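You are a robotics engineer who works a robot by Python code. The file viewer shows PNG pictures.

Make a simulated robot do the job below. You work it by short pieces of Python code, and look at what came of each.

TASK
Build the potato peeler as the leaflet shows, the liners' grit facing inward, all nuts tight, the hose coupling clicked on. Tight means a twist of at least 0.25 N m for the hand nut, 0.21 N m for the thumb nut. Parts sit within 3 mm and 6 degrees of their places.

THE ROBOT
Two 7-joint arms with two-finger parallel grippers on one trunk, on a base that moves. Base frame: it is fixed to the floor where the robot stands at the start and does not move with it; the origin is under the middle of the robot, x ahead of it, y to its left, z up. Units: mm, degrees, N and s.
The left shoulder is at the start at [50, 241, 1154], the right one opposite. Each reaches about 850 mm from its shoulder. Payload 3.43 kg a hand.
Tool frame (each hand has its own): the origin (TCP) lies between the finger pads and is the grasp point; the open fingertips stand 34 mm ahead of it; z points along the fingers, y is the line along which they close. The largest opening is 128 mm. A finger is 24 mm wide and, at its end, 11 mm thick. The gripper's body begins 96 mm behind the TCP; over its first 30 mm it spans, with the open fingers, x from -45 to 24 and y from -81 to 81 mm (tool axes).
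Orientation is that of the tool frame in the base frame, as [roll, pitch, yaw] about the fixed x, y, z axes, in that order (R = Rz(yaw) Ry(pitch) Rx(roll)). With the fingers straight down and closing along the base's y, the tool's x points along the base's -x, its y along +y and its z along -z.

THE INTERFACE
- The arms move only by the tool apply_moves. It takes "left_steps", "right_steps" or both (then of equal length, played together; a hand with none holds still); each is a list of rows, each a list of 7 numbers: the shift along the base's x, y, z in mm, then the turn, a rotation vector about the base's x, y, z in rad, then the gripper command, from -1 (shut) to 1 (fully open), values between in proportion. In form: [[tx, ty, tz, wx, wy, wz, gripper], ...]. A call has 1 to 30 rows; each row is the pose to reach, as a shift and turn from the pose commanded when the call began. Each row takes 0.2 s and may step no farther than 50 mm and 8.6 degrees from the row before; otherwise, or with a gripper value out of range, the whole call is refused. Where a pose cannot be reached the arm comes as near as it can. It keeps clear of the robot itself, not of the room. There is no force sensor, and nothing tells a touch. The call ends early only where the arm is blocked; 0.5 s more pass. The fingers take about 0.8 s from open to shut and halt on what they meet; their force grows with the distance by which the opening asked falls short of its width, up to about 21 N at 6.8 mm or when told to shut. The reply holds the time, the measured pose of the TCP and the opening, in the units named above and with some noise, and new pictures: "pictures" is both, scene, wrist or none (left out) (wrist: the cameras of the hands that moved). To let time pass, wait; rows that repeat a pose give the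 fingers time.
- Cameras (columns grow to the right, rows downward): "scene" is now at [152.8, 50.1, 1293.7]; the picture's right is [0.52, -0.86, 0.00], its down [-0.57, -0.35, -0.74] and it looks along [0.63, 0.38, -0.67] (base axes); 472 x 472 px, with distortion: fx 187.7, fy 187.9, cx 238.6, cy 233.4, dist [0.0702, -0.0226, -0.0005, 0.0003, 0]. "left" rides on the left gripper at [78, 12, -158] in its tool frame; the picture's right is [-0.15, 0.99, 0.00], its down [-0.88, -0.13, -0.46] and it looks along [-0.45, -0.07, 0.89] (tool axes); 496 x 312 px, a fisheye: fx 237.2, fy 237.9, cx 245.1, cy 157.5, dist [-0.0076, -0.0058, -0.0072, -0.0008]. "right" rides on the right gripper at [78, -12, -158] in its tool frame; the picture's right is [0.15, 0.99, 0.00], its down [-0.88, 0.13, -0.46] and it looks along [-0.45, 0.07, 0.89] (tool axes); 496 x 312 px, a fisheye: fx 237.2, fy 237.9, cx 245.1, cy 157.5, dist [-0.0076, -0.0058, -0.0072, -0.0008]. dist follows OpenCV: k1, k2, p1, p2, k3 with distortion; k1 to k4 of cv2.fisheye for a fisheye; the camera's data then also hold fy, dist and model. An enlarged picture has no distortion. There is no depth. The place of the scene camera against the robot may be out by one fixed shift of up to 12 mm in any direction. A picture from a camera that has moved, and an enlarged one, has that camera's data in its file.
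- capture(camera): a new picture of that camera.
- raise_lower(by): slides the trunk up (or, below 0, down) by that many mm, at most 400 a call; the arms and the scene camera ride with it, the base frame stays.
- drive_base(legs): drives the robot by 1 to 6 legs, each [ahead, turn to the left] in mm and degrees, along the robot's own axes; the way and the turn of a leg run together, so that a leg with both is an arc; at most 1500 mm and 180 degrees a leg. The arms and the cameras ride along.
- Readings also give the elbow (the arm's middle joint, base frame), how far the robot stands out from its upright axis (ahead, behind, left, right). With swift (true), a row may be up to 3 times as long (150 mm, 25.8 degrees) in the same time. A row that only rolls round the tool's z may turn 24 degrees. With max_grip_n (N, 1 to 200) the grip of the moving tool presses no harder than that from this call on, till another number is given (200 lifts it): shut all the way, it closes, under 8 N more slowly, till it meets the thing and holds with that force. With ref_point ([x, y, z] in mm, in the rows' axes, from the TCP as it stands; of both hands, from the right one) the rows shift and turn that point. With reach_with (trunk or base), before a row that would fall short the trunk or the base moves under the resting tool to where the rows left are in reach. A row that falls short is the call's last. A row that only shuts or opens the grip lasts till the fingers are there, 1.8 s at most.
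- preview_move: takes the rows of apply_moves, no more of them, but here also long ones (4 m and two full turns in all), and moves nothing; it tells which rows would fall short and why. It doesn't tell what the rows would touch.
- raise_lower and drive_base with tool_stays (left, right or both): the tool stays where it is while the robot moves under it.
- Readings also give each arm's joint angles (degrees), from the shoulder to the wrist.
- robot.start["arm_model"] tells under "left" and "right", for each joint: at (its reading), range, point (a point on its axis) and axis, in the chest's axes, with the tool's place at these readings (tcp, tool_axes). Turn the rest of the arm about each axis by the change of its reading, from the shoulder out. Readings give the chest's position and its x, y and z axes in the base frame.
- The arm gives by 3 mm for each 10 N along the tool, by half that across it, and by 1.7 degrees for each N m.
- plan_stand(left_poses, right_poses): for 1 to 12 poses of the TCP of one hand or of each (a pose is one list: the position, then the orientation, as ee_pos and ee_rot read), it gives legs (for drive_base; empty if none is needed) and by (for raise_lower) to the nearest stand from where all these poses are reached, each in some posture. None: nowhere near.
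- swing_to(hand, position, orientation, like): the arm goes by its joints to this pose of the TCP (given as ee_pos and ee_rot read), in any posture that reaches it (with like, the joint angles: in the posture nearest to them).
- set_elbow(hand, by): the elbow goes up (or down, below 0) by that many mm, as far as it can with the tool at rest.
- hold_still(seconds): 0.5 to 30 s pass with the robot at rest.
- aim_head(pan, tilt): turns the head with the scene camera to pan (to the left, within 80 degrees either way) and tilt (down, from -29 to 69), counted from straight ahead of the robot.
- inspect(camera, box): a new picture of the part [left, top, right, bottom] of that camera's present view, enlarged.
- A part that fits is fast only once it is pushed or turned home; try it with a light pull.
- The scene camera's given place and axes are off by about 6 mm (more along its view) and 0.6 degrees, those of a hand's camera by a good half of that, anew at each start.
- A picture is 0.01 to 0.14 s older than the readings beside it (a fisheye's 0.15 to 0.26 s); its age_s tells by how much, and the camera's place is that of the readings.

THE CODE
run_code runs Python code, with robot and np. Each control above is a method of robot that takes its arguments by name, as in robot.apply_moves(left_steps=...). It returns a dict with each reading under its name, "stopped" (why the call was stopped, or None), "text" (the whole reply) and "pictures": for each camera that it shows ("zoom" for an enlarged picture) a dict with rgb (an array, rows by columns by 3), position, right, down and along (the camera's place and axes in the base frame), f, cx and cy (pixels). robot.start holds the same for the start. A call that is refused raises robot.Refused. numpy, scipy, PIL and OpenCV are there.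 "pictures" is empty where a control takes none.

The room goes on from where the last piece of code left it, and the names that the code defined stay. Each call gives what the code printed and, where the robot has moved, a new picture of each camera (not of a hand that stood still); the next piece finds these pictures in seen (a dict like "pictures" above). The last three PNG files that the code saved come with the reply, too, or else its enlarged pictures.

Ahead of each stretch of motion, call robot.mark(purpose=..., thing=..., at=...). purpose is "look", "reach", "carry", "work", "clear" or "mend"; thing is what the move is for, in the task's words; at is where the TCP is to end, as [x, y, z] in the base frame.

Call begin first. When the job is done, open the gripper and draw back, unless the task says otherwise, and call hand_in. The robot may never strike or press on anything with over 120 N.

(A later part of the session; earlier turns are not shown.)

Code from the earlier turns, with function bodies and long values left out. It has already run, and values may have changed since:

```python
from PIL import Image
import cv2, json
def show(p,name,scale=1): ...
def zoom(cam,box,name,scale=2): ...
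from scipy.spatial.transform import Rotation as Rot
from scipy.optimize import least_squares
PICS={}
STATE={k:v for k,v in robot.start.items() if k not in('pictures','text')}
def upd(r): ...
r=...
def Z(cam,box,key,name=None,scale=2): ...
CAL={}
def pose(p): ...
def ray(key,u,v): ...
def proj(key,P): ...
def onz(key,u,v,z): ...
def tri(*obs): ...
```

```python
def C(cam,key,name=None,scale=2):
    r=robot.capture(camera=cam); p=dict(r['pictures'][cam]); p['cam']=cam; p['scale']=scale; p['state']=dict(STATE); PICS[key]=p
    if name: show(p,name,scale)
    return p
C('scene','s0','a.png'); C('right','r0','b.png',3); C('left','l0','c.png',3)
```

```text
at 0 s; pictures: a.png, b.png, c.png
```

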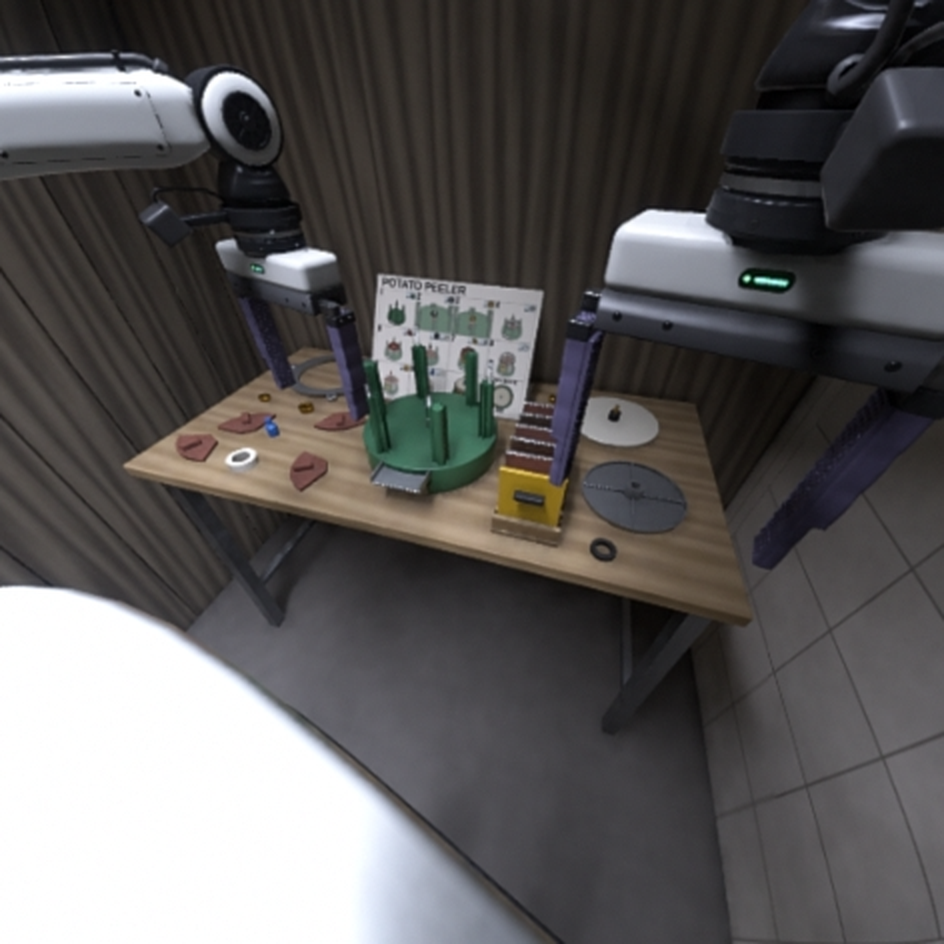

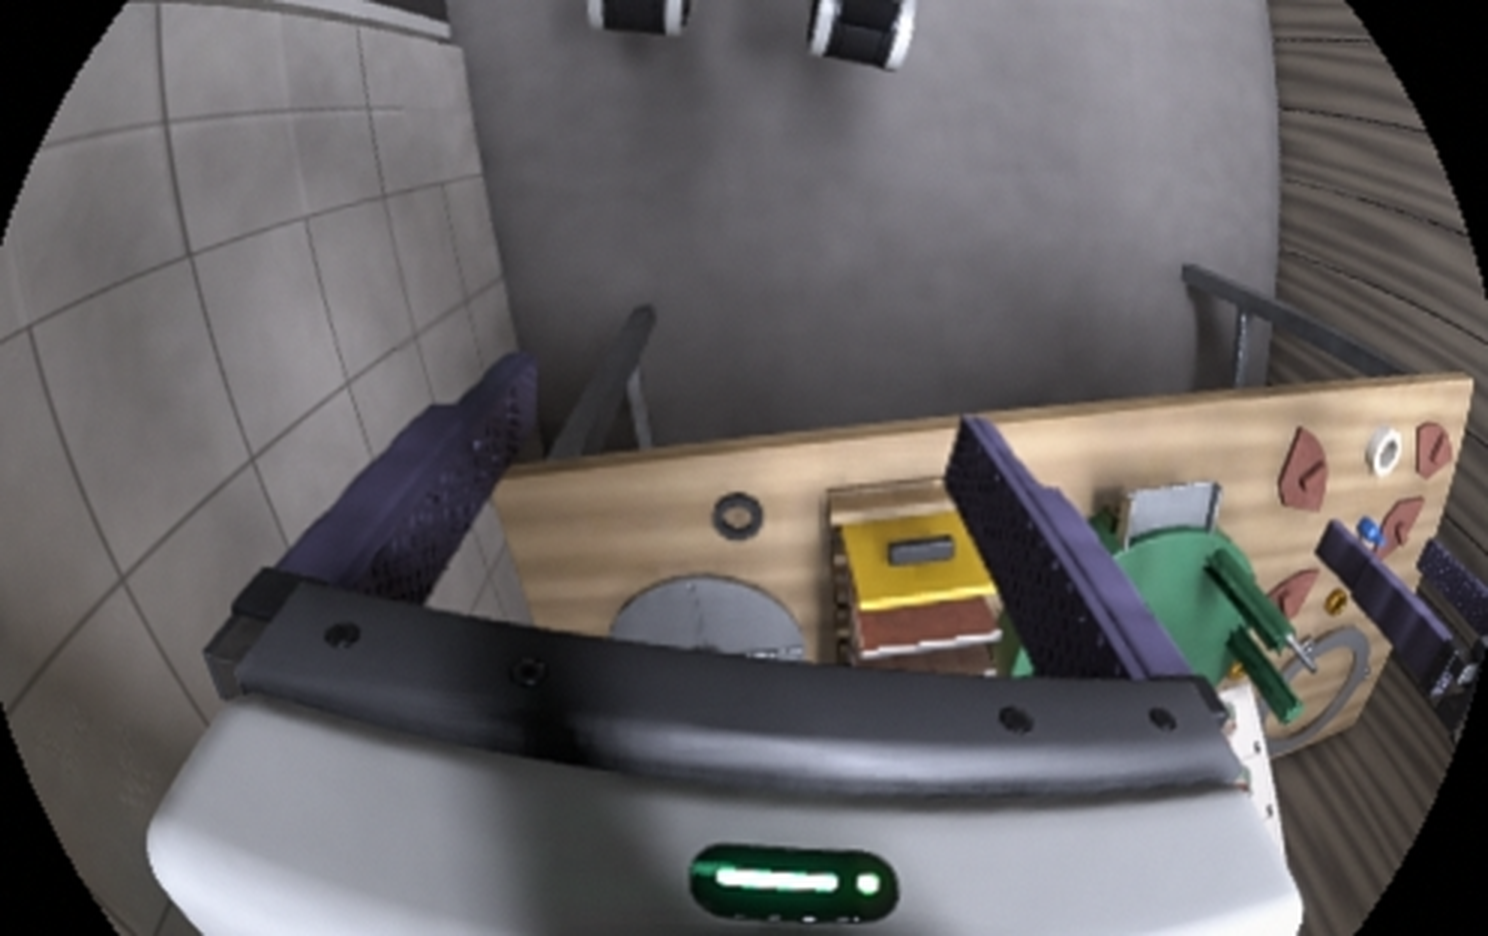

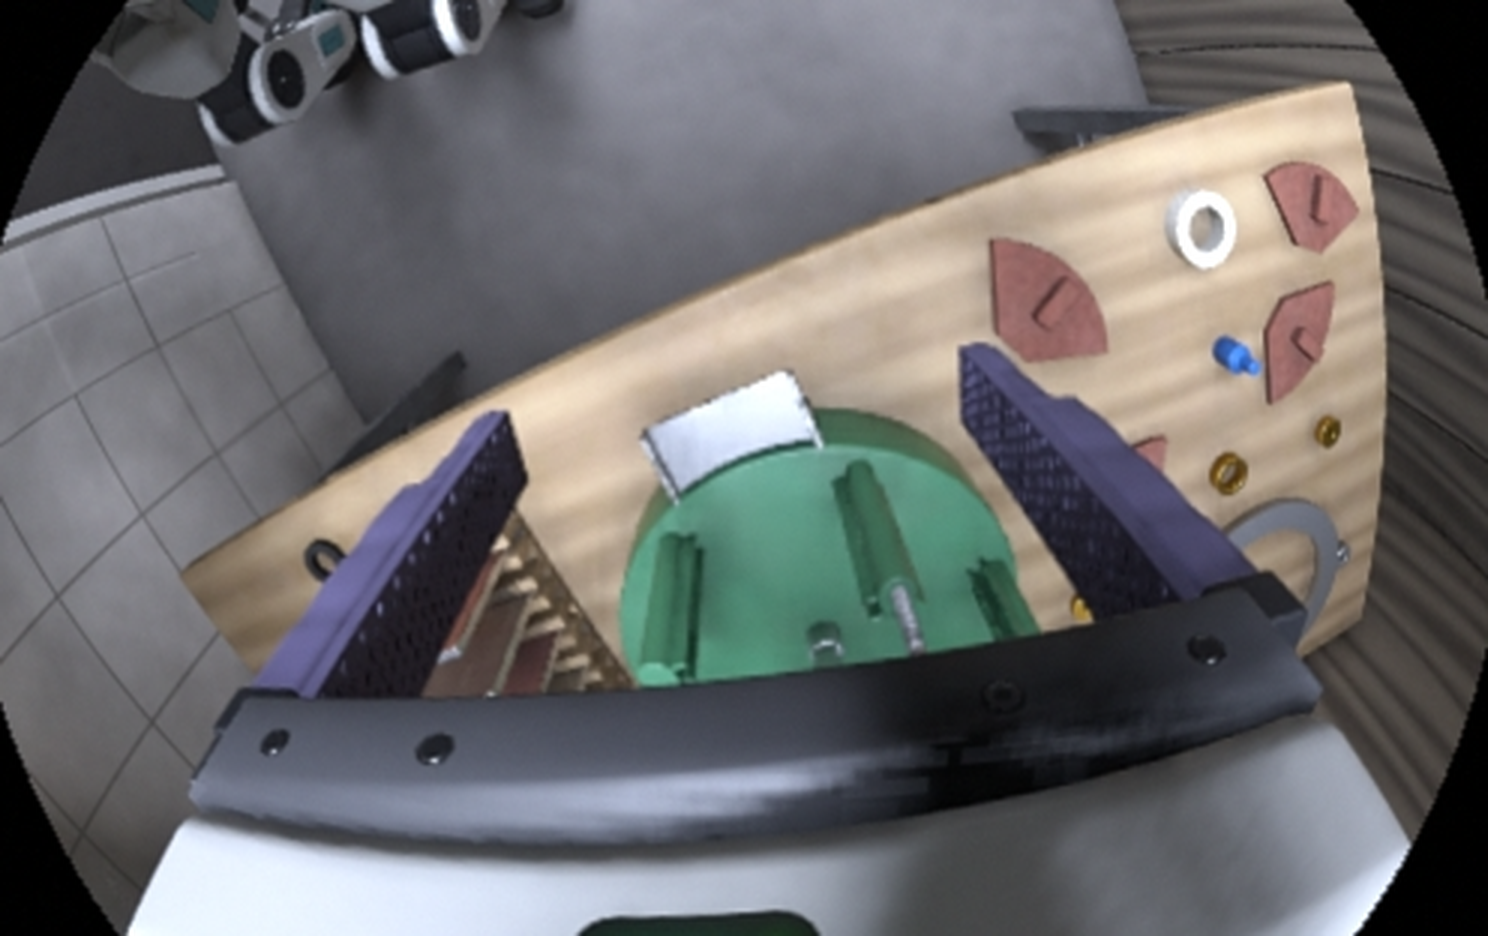

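```python
print('FL',tri(('l0',1350,84),('r0',1472,378),('s0',124,466)))
print('FR',tri(('l0',181,573),('s0',752,619)))
print('seal',tri(('l0',325,562),('r0a',335,376),('s0R',263,378)))
print('white',tri(('l0',1207,227),('r0',1387,450)))
for z in(740,750,760):
    print(z,onz('l0',1350,84,z),onz('r0',1472,378,z),onz('s0',124,466,z),'|',onz('l0',181,573,z),onz('s0',752,619,z),'|',onz('s0',696,403,z),onz('s0L',437,105,z))
print('legs',onz('r0',648,306,0),onz('r0',1186,272,0),onz('s0',609,732,0),onz('s0',279,626,0))
print('wheels',onz('r0',640,32,80),onz('r0',860,68,80),onz('l0',420,70,80),onz('l0',240,140,80))
print('leaflet top',tri(('s0',378,275),('r0',1285,850)))
AM=robot.start['arm_model']
def fk(arm,q):
    m=AM[arm]; R=np.eye(3); t=np.zeros(3); pts=[];axs=[]
    for i in range(7):
        a=np.array(m['axis'][i]); a=a/np.linalg.norm(a); p=np.array(m['point'][i])
        pts.append(R@p+t); axs.append(R@a)
        Ri=Rot.from_rotvec(a*np.radians(q[i]-m['at'][i])).as_matrix()
        t=t+R@(p-Ri@p); R=R@Ri
    return R@np.array(m['tcp'])+t, R@np.array(m['tool_axes']).T, np.array(pts), np.array(axs)
print(fk('left',STATE['left_joint angles'])[:3])
print(fk('right',STATE['right_joint angles'])[:3])
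```

```text
FL (array([283.14, 973.71, 767.8 ]), [3.5, 2.9, 6.4])
FR (array([ 584.32, -145.45,  773.16]), [8.2, 8.2])
seal (array([589.04,  63.53, 778.66]), [4.5, 5.4, 9.6])
white (array([411.79, 784.33, 783.36]), [0.5, 0.5])
740 [ 277.9  1010.14  740.  ] [ 281.07 1030.49  740.  ] [ 292.04 1010.8   740.  ] | [ 612.47 -199.19  740.  ] [ 600.74 -154.25  740.  ] | [1192.      5.36  740.  ] [ 885.79 1161.42  740.  ]
750 [279.08 998.71 750.  ] [ 281.3  1011.98  750.  ] [289.53 993.45 750.  ] | [ 606.74 -185.63  750.  ] [ 592.65 -150.56  750.  ] | [1173.23    6.17  750.  ] [ 872.55 1141.35  750.  ]
760 [280.26 987.29 760.  ] [281.53 993.47 760.  ] [287.01 976.1  760.  ] | [ 601.   -172.07  760.  ] [ 584.56 -146.87  760.  ] | [1154.47    6.98  760.  ] [ 859.31 1121.28  760.  ]
legs [627.37 -99.82   0.  ] [343.63 975.24  -0.  ] [ 613.31 -106.19    0.  ] [326.79 955.3    0.  ]
wheels [ 135.27 -164.91   80.  ] [142.61 198.79  80.  ] [105.56 -34.96  80.  ] [  97.37 -437.39   80.  ]
leaflet top (array([ 751.28,  636.84, 1054.35]), [14.3, 14.3])
(array([413.04, 445.72, -87.57]), array([[-1., -0.,  0.],
       [-0.,  1.,  0.],
       [-0.,  0., -1.]]), array([[ 50.  , 176.7 ,   0.  ],
       [ 50.  , 241.1 ,   0.  ],
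       [ 64.96, 323.51,  40.6 ],
       [119.56, 511.53, 136.12],
       [216.66, 502.26, 146.02],
       [412.68, 445.74, 148.43],
       [412.76, 445.76,  93.43]]))
(array([371.76,  27.76, -23.43]), array([[-1.,  0.,  0.],
       [ 0.,  1.,  0.],
       [-0.,  0., -1.]]), array([[  50.  , -176.8 ,    0.  ],
       [  50.  , -241.2 ,    0.  ],
       [ 130.96, -253.46,   44.15],
       [ 321.08, -262.42,  150.18],
       [ 348.99, -172.13,  176.42],
       [ 371.53,   27.36,  212.57],
       [ 371.58,   27.4 ,  157.57]]))
at 0 s; pictures: none, as the robot has not moved
```

```python
def ony(key,u,v,y):
    c,d=ray(key,u,v); return c+d*(y-c[1])/d[1]
for uv in [(170,97),(110,75),(215,80),(235,50),(100,50)]:
    print(uv,[ony('l0',*uv,y) for y in (80,0,-80)])
Z('left',[20,0,200,90],'tmp','a.png')
Z('right',[170,0,330,60],'tmp2','b.png')
```

```text
(170, 97) [array([192.62,  80.  , 820.29]), array([162.44,   0.  , 734.64]), array([132.25, -80.  , 649.  ])]
(110, 75) [array([170.52,  80.  , 883.11]), array([135.65,   0.  , 810.79]), array([100.77, -80.  , 738.47])]
(215, 80) [array([181.  ,  80.  , 762.62]), array([148.35,   0.  , 664.74]), array([115.7 , -80.  , 566.86])]
(235, 50) [array([153.76,  80.  , 730.33]), array([115.33,  -0.  , 625.6 ]), array([ 76.9 , -80.  , 520.86])]
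(100, 50) [array([150.41,  80.  , 892.33]), array([111.28,   0.  , 821.96]), array([ 72.14, -80.  , 751.6 ])]
at 0 s; pictures: a.png, b.png
```

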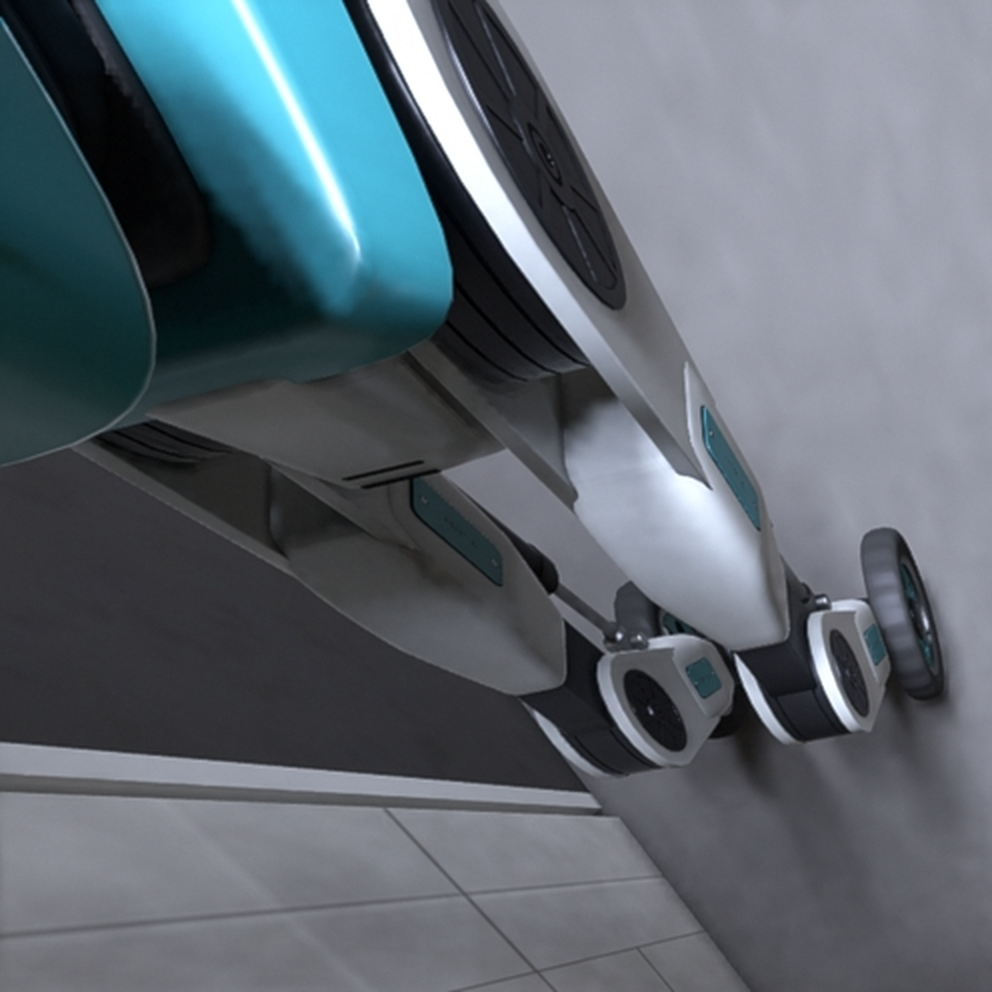

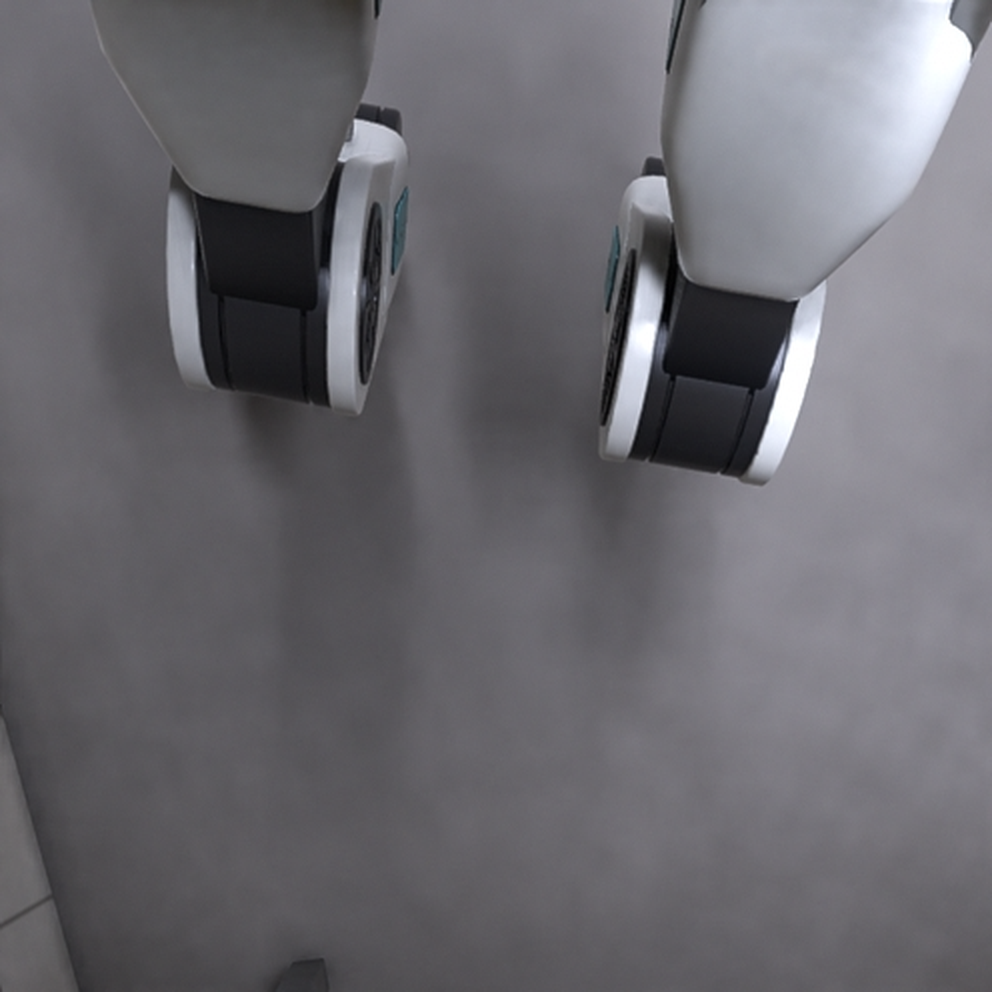

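```python
TH=np.radians(15.3); RT=Rot.from_euler('z',TH).as_matrix()
def W(u,v,z): return RT@np.array([u,v,z],float)
def T(P): return np.array(P,float)@RT
print('left wall',[T(onz(*a,0)) for a in [('l0',1115,0),('l0',1150,103),('r0',1272,0),('r0',1278,300),('s0',190,632)]])
print('right wall',[T(onz(*a,0)) for a in [('r0',465,50),('r0',520,350),('s0',700,700),('s0',735,940),('l0',235,182)]])
print('rear',[T(onz(*a,0)) for a in [('r0',450,0),('l0',215,150)]])
zt=767
for n,a,h in [('seal',('s0R',263,378),7),('disc',('s0R',322,265),25),('lid',('s0R',285,130),25),('nutR',('s0K',440,217),11),('white',('l0b',308,96),17),('blue',('l0b',372,281),45),('nutL',('l0b',538,364),11),('spacer',('l0b',321,425),12),('nutM',('l0b',88,580),11),('ring lug',('s0L',590,385),12),('ringlug2',('s0L',373,214),12),('seg1',('l0',1055,302),15),('seg2',('l0',1318,198),15),('seg3',('l0',1307,345),15),('seg4',('s0L',638,515),15),('shaft',('l0',823,640),58)]:
    print(n,T(onz(*a,zt+h)))
def Rdown(yaw):  # yaw: direction (deg, base frame) of the tool's -x, 0 = camera on the robot's side
    return Rot.from_euler('z',yaw,degrees=True).as_matrix()@np.diag([-1.,1,-1])
def ik(arm,P,R,q0,chest,hd,w=0.02):
    Rc=Rot.from_euler('z',hd,degrees=True).as_matrix(); p=Rc.T@(np.array(P)-chest); Rr=Rc.T@R
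    lo,hi=np.array(AM[arm]['range']).T; q0=np.clip(np.array(q0,float),lo+.1,hi-.1)
    def f(q):
        a,b,_,_=fk(arm,q); return np.r_[a-p,Rot.from_matrix(b@Rr.T).as_rotvec()*300,w*(q-q0)]
    s=least_squares(f,q0,bounds=(lo,hi)); return s.x,np.linalg.norm(s.fun[:6])
ch=W(325,277,1154)
for arm,pts in [('left',[(729,277,860),(729,277,1060),(834,277,1070),(820,790,800),(890,713,800),(620,650,800)]),('right',[(729,277,860),(729,277,1060),(834,277,1070),(590,-90,800),(827,-114,810),(900,0,800)])]:
    for p in pts:
        q,e=ik(arm,W(*p),Rdown(15.3),STATE[arm+'_joint angles'],ch,15.3); print(arm,p,q,round(e,1))
```

```text
left wall [array([ 413.21, 1109.52,    0.  ]), array([ 619.19, 1109.02,    0.  ]), array([ -50.71, 1141.16,    0.  ]), array([ 652.38, 1142.28,    0.  ]), array([ 475.09, 1107.15,    0.  ])]
right wall [array([  33.68, -524.6 ,    0.  ]), array([ 626.67, -526.09,    0.  ]), array([ 723.91, -521.05,    0.  ]), array([ 260.5 , -525.57,    0.  ]), array([  13.87, -558.7 ,    0.  ])]
rear [array([ -74.45, -541.02,    0.  ]), array([ -79.01, -573.41,    0.  ])]
seal [577.76 -89.63 774.  ]
disc [ 724.34 -139.57  792.  ]
lid [970.09 -99.5  792.  ]
nutR [1020.81   48.25  778.  ]
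white [605.66 647.58 784.  ]
blue [710.77 656.08 812.  ]
nutL [833.37 776.31 778.  ]
spacer [824.13 647.64 779.  ]
nutM [894.08 484.75 778.  ]
ring lug [868.17 596.26 779.  ]
ringlug2 [977.2  782.64 779.  ]
seg1 [617.63 510.52 782.  ]
seg2 [611.28 776.18 782.  ]
seg3 [730.13 741.29 782.  ]
seg4 [783.22 521.15 782.  ]
shaft [781.1  273.69 825.  ]
left (729, 277, 860) [-66.   147.    58.43 120.15  98.47 -53.45  79.98] 113.4
left (729, 277, 1060) [-66.   147.    87.96 111.18 112.15 -83.07  78.44] 84.8
left (834, 277, 1070) [-66.   147.    83.96  98.73 110.06 -80.48  65.45] 116.1
left (820, 790, 800) [-66.   142.37   0.67  66.43 158.55 -44.92 -19.41] 2.1
left (890, 713, 800) [-66.   147.    11.1   68.76 147.71 -44.59  -3.48] 33.1
left (620, 650, 800) [-40.73  97.35  11.4  128.29  75.25 -63.55  45.11] 0.0
right (729, 277, 860) [  93.99   12.15 -104.94   97.52  -87.89   75.54  -95.41] 0.0
right (729, 277, 1060) [111.56  12.97 -89.64  92.36 -68.76  94.22 -99.75] 0.0
right (834, 277, 1070) [ 109.81    4.55  -92.58   63.27  -71.84   97.94 -120.45] 0.0
right (590, -90, 800) [  86.77   92.44 -115.02  133.92 -110.34   69.98 -134.92] 0.0
right (827, -114, 810) [  88.95   56.75 -108.52   81.48  -87.62   70.74 -155.58] 0.0
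right (900, 0, 800) [  85.53   34.15 -105.9    63.68  -85.06   71.88 -150.74] 0.0
at 0 s; pictures: none, as the robot has not moved
```

```python
p=Z('right',[120,0,380,20],'tmp2','b.png'); print(p['f'],p['cx'],p['cy'])
p=Z('left',[60,0,200,20],'tmp3','a.png'); print(p['f'],p['cx'],p['cy'])
rng=np.random.default_rng(0)
lo,hi=np.array(AM['left']['range']).T
for k in range(12):
    q,e=ik('left',W(775,274,900),Rdown(15.3),lo+(hi-lo)*rng.random(7),ch,15.3,w=0.002)
    if e<1: print(q, fk('left',q)[2][3])
```

```text
327.6 235.2 506.9
445.2 593.3 647.6
[ 124.58   -6.26 -139.31   87.38  140.49  -50.35   57.93] [311.22 194.35 161.5 ]
[  82.22   11.18  -83.44   87.36  -97.88   94.64 -104.59] [355.44 281.63 -39.52]
[ 101.61    9.26 -107.91   87.36  -77.38   74.88 -105.4 ] [353.96 272.16  56.06]
[  62.26    4.13  -57.71   87.36   57.72 -115.     67.77] [ 329.68  246.49 -135.08]
at 0 s; pictures: b.png, a.png
```

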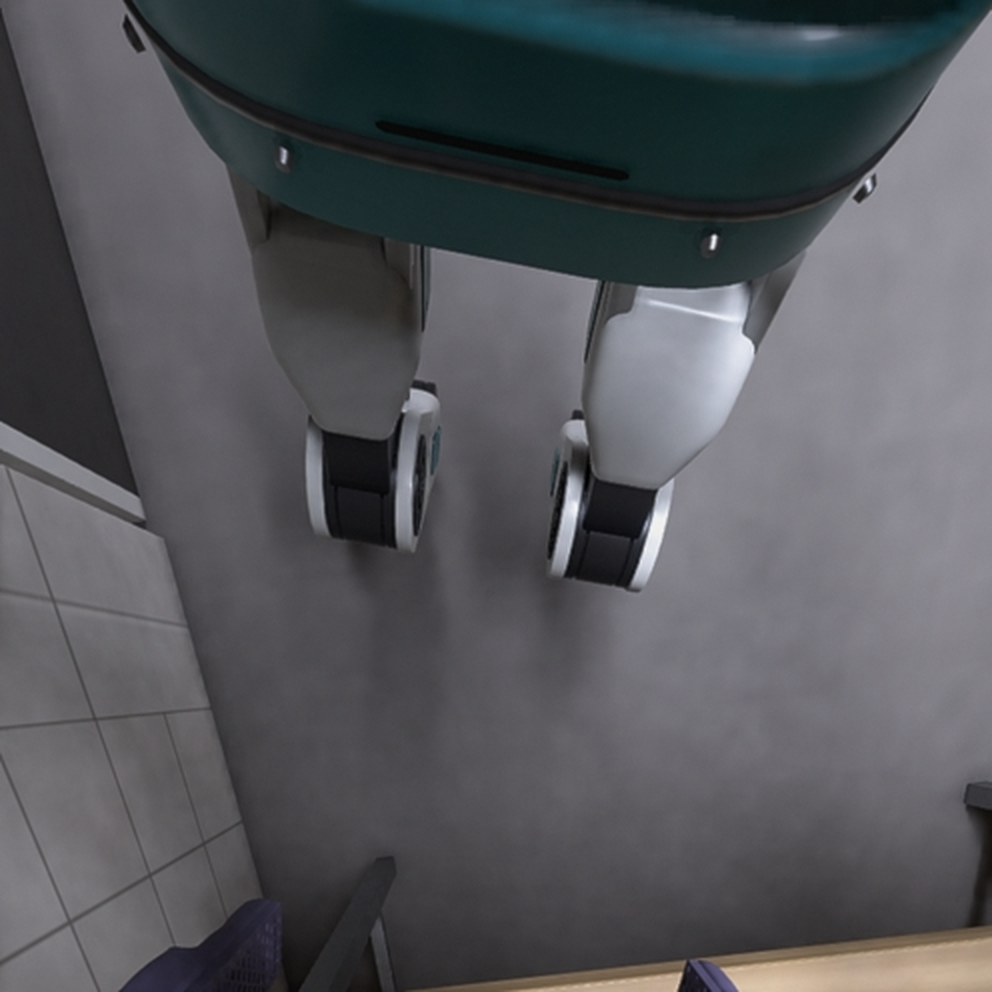

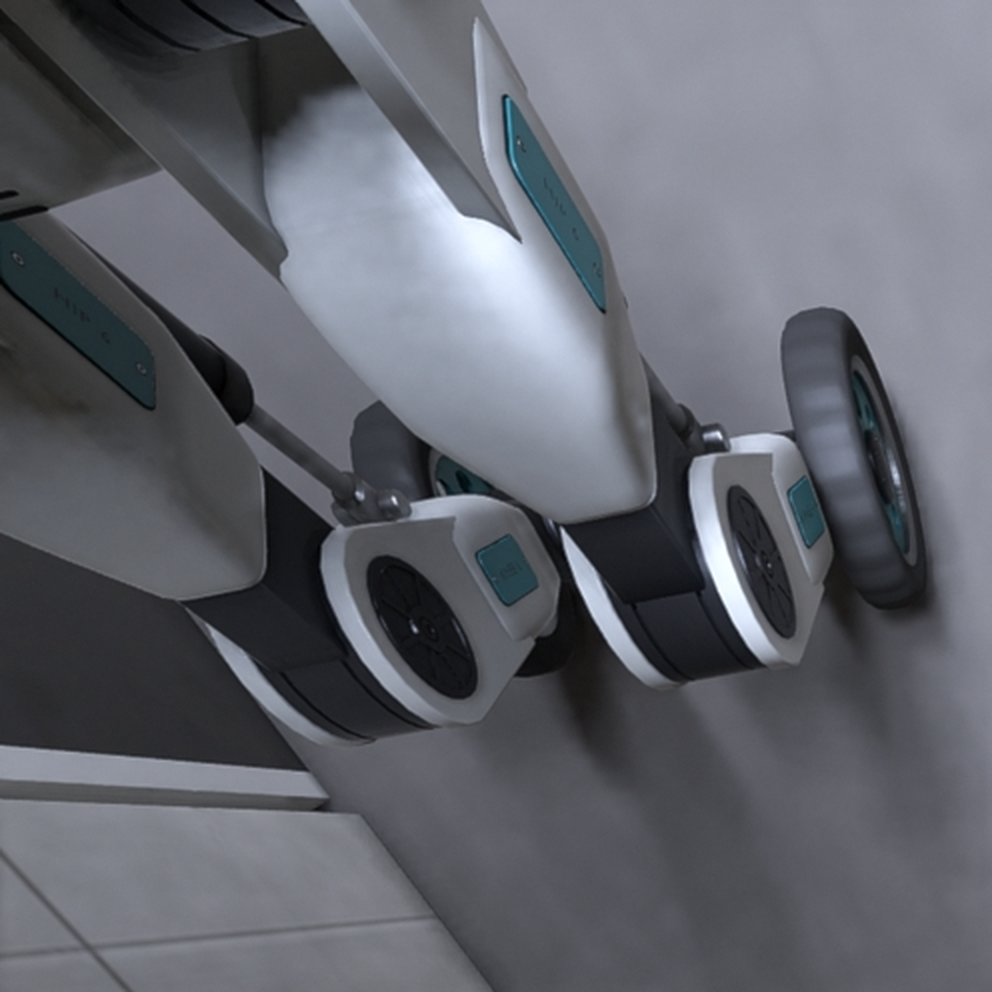

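```python
print('L thigh low corner out',tri(('tmp2',657,489),('tmp3',652,503)))
print('L thigh low corner in',tri(('tmp2',592,482),('tmp3',562,523)))
print('L thigh notch',tri(('tmp2',755,350),('tmp3',521,240)))
print('L thigh notch2',tri(('tmp2',606,322),('tmp3',283,275)))
print('L knee front',tri(('tmp2',638,591),('tmp3',797,665)))
for uv in [(548,160),(592,372),(620,300),(445,330),(355,290)]: print(uv,[ony('tmp',*uv,y) for y in (100,150,190)])
```

```text
L thigh low corner out (array([112.43, 163.79, 530.7 ]), [3.2, 3.2])
L thigh low corner in (array([113.79, 104.03, 527.09]), [4.7, 4.7])
L thigh notch (array([ 50.99, 190.49, 642.43]), [2.1, 2.1])
L thigh notch2 (array([ 51.19,  79.46, 647.37]), [5.0, 5.0])
L knee front (array([180.21, 187.51, 426.89]), [1.6, 1.6])
(548, 160) [array([-193.84,  100.  ,  533.27]), array([-119.81,  150.  ,  629.98]), array([-60.59, 190.  , 707.35])]
(592, 372) [array([-55.84, 100.  , 586.22]), array([ -1.13, 150.  , 675.52]), array([ 42.64, 190.  , 746.96])]
(620, 300) [array([-144.84,  100.  ,  498.12]), array([-77.67, 150.  , 599.76]), array([-23.93, 190.  , 681.07])]
(445, 330) [array([  2.85, 100.  , 729.2 ]), array([ 49.34, 150.  , 798.48]), array([ 86.53, 190.  , 853.9 ])]
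(355, 290) [array([ 18.89, 100.  , 782.22]), array([ 63.14, 150.  , 844.07]), array([ 98.54, 190.  , 893.56])]
at 0 s; pictures: none, as the robot has not moved
```

```python
def pix(cam,P):
    p=C(cam,'_c',scale=1); return proj(p,P)
def ZP(cam,P,size,key,name=None,scale=2):
    # zoom on the world point P, box of 'size' px
    u,v=pix(cam,P)[0]; Wd,H=(472,472) if cam=='scene' else (496,312)
    l=min(max(u-size/2,0),Wd-size); t=min(max(v-size/2,0),H-size)
    return Z(cam,[round(l),round(t),round(l+size),round(t+size)],key,name,scale)
Z('scene',[180,165,252,237],'s0B2')
Z('left',[255,140,345,230],'l0B2'); Z('left',[205,140,295,230],'l0B3')
Z('right',[370,160,450,240],'r0B2')
Z('scene',[280,210,350,280],'s0disc'); Z('scene',[275,180,345,250],'s0lid')
tgt=W(320,277,0); hd=15.3; Rr=220.
def resid(h1):
    d=np.radians(h1-hd); c=2*Rr*np.sin(d/2); a=np.radians((h1+hd)/2)
    rem=tgt[:2]-np.array([0.5,0.7])-c*np.array([np.cos(a),np.sin(a)]); return np.degrees(np.arctan2(rem[1],rem[0])),np.linalg.norm(rem)
h1=68
for i in range(20): h1,L=resid(h1)
legs=[[0,float(h1)],[float(L),0],[float(Rr*np.radians(h1-hd)),float(hd-h1)]]; print(legs)
robot.mark(purpose='reach',thing='potato peeler base and its parts',at=[586,477,1131])
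r=upd(robot.drive_base(legs=legs)); print(r['text'])
```

```text
[[0, 68.0459628946911], [238.24553633082857, 0], [202.52995832236613, -52.745962894691104]]
t: 7.2
left_ee_pos: [526.0, 882.8, 1066.3]
left_ee_rot: [180.0, 0.0, -165.8]
left_width: 127.8
left_joint angles: [-20.5, 117.8, 25.8, 94.9, 116.1, -90.6, 16.1]
left_elbow: [225.3, 873.3, 1290.1]
right_ee_pos: [589.5, 466.4, 1130.2]
right_ee_rot: [179.8, 0.1, -165.7]
right_width: 128.1
right_joint angles: [118.5, 7.5, -84.0, 87.0, -61.8, 100.2, -96.4]
right_elbow: [612.9, 174.5, 1303.4]
trunk travel left (down, up): [-325.0, 76.0]
robot x, y, heading: [236.4, 346.7, 14.7]
stands out: [458.0, 280.0, 579.0, 317.0]
chest position: [235.8, 346.5, 1153.6]
chest axes: [[0.9689, 0.2474, 0.0003], [-0.2474, 0.9689, -0.0003], [-0.0004, 0.0002, 1.0]]
head pan, tilt: [31.2, 42.1]
at 7 s; pictures: scene, right, left, 044_zoom.png, 045_zoom.png, 046_zoom.png
```

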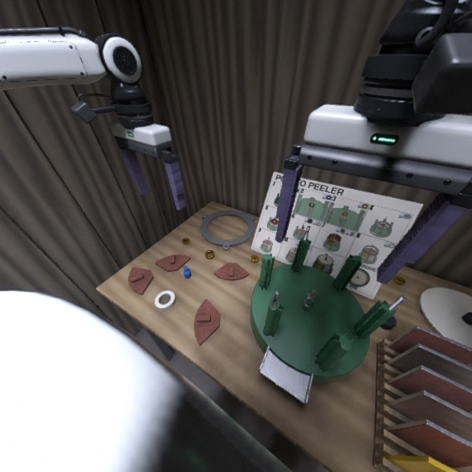

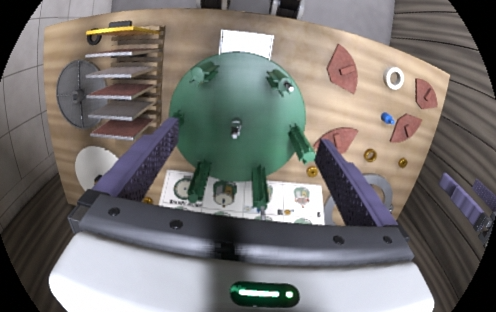

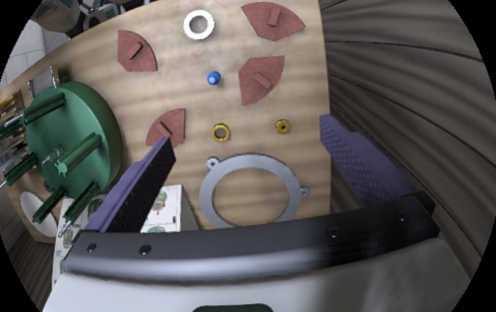

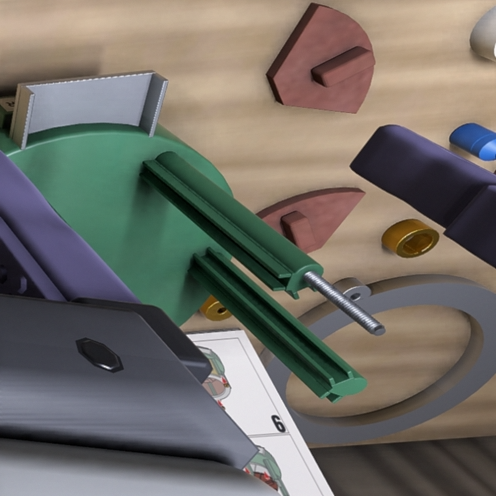

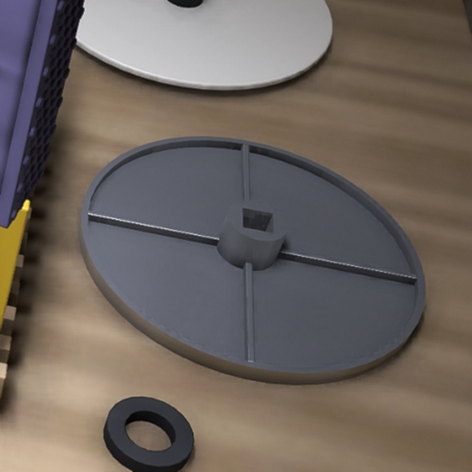

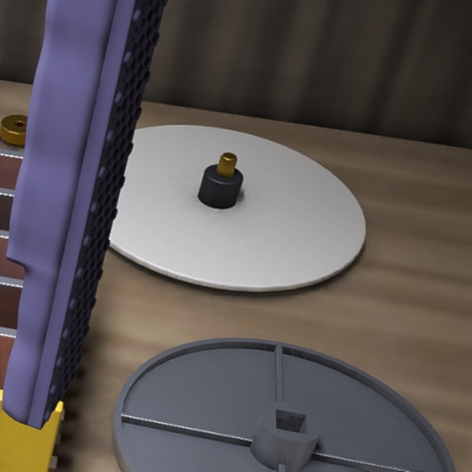

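```python
C('scene','s1'); C('right','r1'); C('left','l1')
Z('right',[165,45,315,195],'r1B','a.png')
Z('left',[0,80,130,230],'l1B','b.png')
Z('scene',[250,230,410,390],'s1B','c.png')
```

```text
at 7 s; pictures: a.png, b.png, c.png
```

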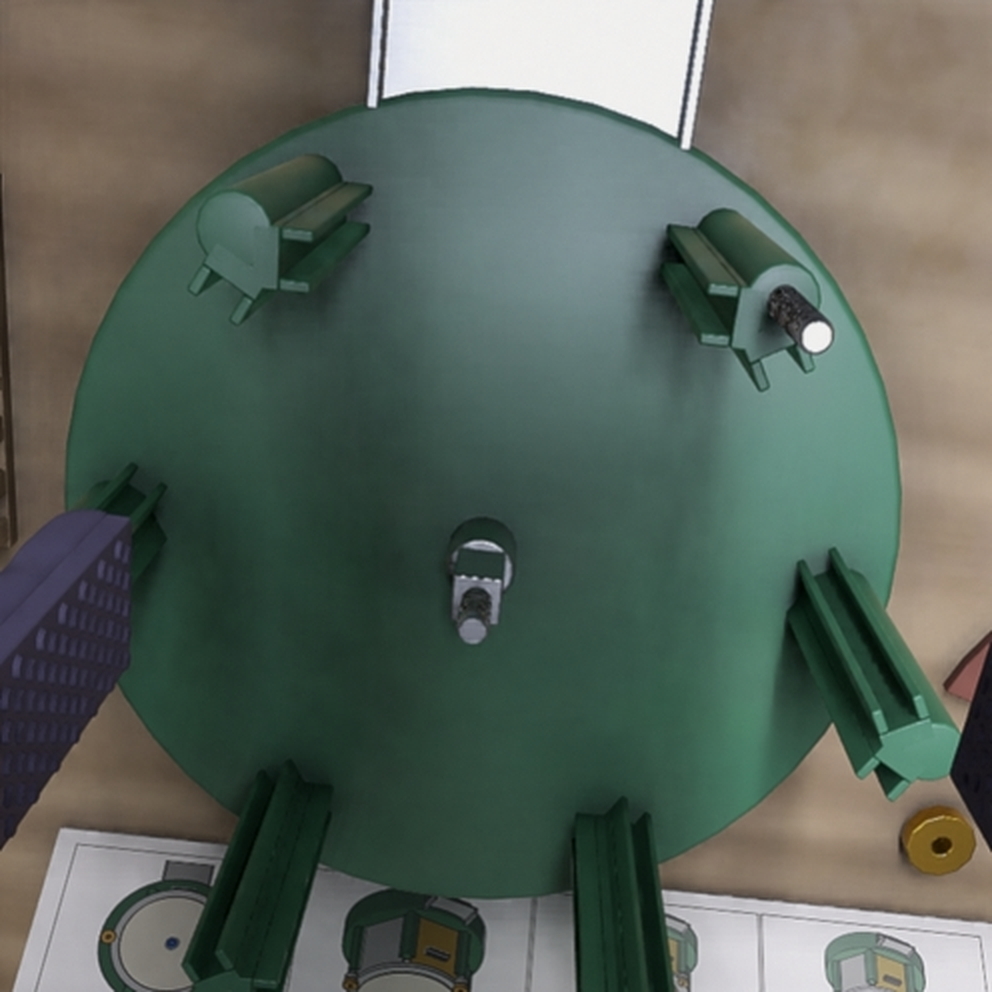

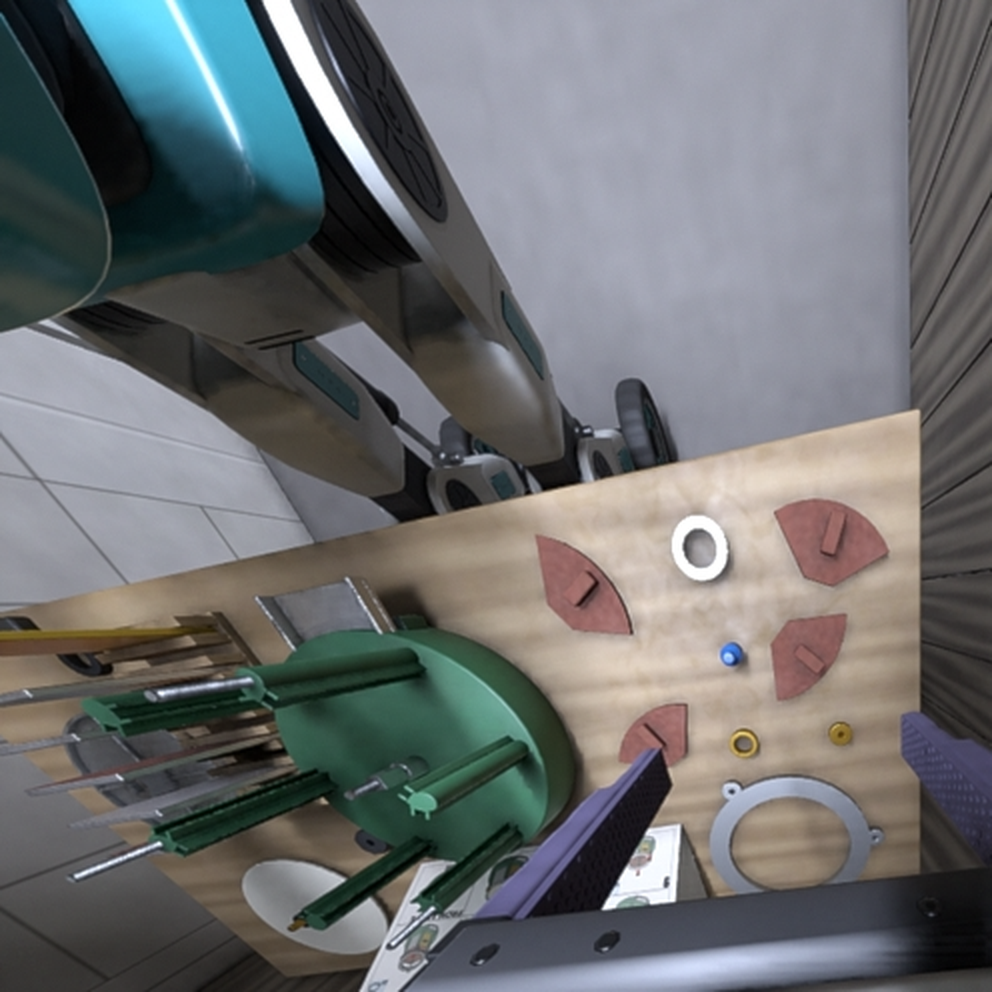

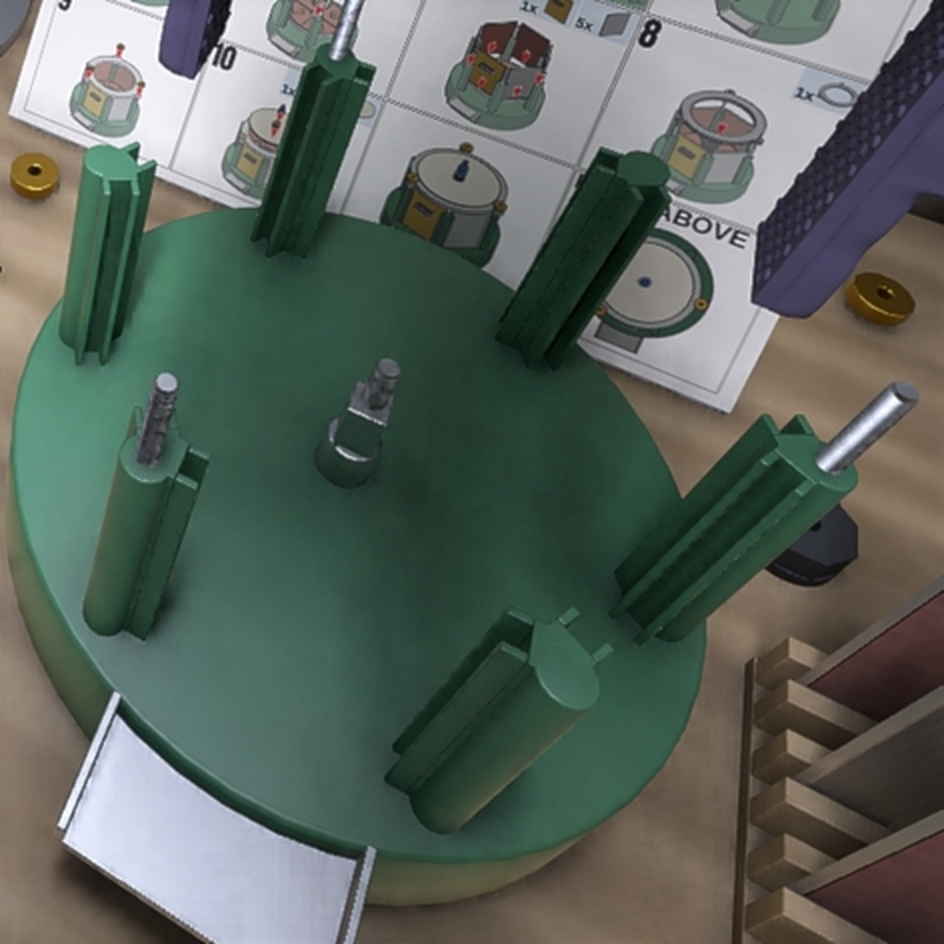

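```python
PT={}
def tp(n,*obs):
    P,e=tri(*obs); PT[n]=P; print(n,P,T(P),e)
tp('stFL',('r1B',817,335),('l1B',150,694),('s1B',167,382))
tp('stR',('l1B',70,878),('s1B',905,391))
tp('shaft',('r1B',472,629),('l1B',348,795),('s1B',389,368))
tp('stB',('l1B',390,948),('s0',419,328))
tp('nutM',('r1B',941,845),('s1B',34,170))
tp('nutR',('s1B',885,293),('s0K',440,217))
tp('nutL',('l1B',841,734),('r1',806,325))
tp('blue',('l1B',730,655),('r1',783,243))
tp('lug1',('l1B',731,791),('s0L',590,385))
tp('lug2',('l1B',877,836),('s0L',373,214))
tp('chL',('r1B',685,148),('s1B',117,694))
tp('chR',('r1B',372,106),('s1B',372,849))
tp('nip',('l1B',292,926),('s0lid',457,316))
tp('white',('l1B',700,547),('r1',790,155))
tp('spacer',('l1B',744,743),('r1',742,312))
```

```text
stFL [ 538.09  508.61 1008.05] [ 653.23  348.6  1008.05] [3.6, 1.5, 3.3]
stR [ 683.6   365.57 1010.87] [ 755.83  172.23 1010.87] [6.9, 6.9]
shaft [657.38 478.96 917.2 ] [760.46 288.52 917.2 ] [3.6, 3.4, 6.7]
stB [758.16 553.8  991.39] [877.42 334.12 991.39] [11.5, 11.5]
nutM [741.08 726.84 751.12] [906.61 505.53 751.12] [3.9, 3.9]
nutR [1011.31  328.95  752.65] [1062.26   50.44  752.65] [0.5, 0.5]
nutL [595.42 964.57 782.24] [828.84 773.27 782.24] [0.9, 0.9]
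blue [512.88 823.62 807.03] [712.03 659.1  807.03] [1.9, 1.9]
lug1 [700.02 827.71 764.09] [893.62 613.66 764.09] [3.5, 3.5]
lug2 [ 763.08 1055.48  756.54] [1014.55  816.72  756.54] [1.1, 1.1]
chL [524.73 492.83 819.01] [636.17 336.9  819.01] [0.5, 0.5]
chR [551.34 399.75 814.3 ] [637.28 240.09 814.3 ] [1.6, 1.6]
nip [977.46 160.3  810.48] [ 985.11 -103.3   810.48] [12.4, 12.4]
white [413.57 786.55 785.73] [606.46 649.54 785.73] [1.0, 1.0]
spacer [621.8  842.6  782.88] [822.1  648.66 782.88] [0.6, 0.6]
at 7 s; pictures: none, as the robot has not moved
```

```python
from PIL import ImageDraw, ImageFont
from scipy.ndimage import map_coordinates, gaussian_filter
try: FONT=ImageFont.load_default(size=14)
except: FONT=ImageFont.load_default()
def inpic(key,P,m=8):
    p=PICS[key]; u,v=proj(p,P)[0]/p['scale']; H,Wd=p['rgb'].shape[:2]
    c,R=pose(p)
    return m<u<Wd-m and m<v<H-m and (np.array(P)-c)@R[:,2]>0
def montage(items,name,half=20,tile=320,cols=3):
    # items: (key,u,v,label) in display px; crops +-half native px; grid labelled in display px
    rows=(len(items)+cols-1)//cols; out=Image.new('RGB',(cols*tile,rows*tile))
    for i,it in enumerate(items):
        key,u,v,lab=it[:4]; p=PICS[key]; s=p['scale']; h=it[4] if len(it)>4 else half
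        un,vn=(u+.5)/s-.5,(v+.5)/s-.5; k=2*h/tile
        M=np.array([[k,0,un-k*(tile-1)/2],[0,k,vn-k*(tile-1)/2]])
        im=cv2.warpAffine(np.ascontiguousarray(p['rgb']),M,(tile,tile),flags=cv2.INTER_CUBIC|cv2.WARP_INVERSE_MAP)
        im=Image.fromarray(im); d=ImageDraw.Draw(im); c=tile/2
        for a,b in((-14,-5),(5,14)):
            d.line([c+a,c,c+b,c],fill=(255,0,255)); d.line([c,c+a,c,c+b],fill=(255,0,255))
        d.text((3,2),f'{i} {lab} {key}',fill=(255,255,0),font=FONT); d.rectangle([0,0,tile-1,tile-1],outline=(255,255,255))
        out.paste(im,((i%cols)*tile,(i//cols)*tile))
    out.save(name); MON[name]=(items,half,tile,cols)
MON={}
def pick(name,x,y):
    items,half,tile,cols=MON[name]; i=int(y//tile)*cols+int(x//tile); it=items[i]; key,u,v,lab=it[:4]; h=it[4] if len(it)>4 else half
    k=2*h/tile*PICS[key]['scale']
    return lab,key,u+k*(x%tile-(tile-1)/2),v+k*(y%tile-(tile-1)/2)
# close-ups, aimed by the pixels picked by eye
def ZU(cam,key,u,v,newkey,size=40):
    c,d=ray(key,u,v); P=c+400*d; ZP(cam,P,size,newkey); return (newkey,*proj(newkey,P)[0])
src={'right':[('stFL','r1B',817,335),('shaft','r1B',472,629),('nutM','r1B',941,845),('nutL','r1',806,325),('blue','r1',783,243),('chL','r1B',685,148),('chR','r1B',372,106),('white','r1',790,155),('spacer','r1',742,312)],
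'left':[('stFL','l1B',150,694),('stR','l1B',70,878),('shaft','l1B',348,795),('stB','l1B',390,948),('nutL','l1B',841,734),('blue','l1B',730,655),('lug1','l1B',731,791),('lug2','l1B',877,836),('nip','l1B',292,926)],
'scene':[('stFL','s1B',167,382),('stR','s1B',905,391),('shaft','s1B',389,368),('stB','s1',617,428),('nutM','s1B',34,170),('nutR','s1B',885,293),('nutL','s1',372,480),('blue','s1',371,536),('lug1','s1',452,491)]}
for cam,nm in(('right','a.png'),('left','b.png'),('scene','c.png')):
    its=[]
    for lab,key,u,v in src[cam]:
        its.append((*ZU(cam,key,u,v,f'{cam[0]}1_{lab}'),lab))
    montage(its,nm,half=60)
```

```text
at 7 s; pictures: a.png, b.png, c.png
```

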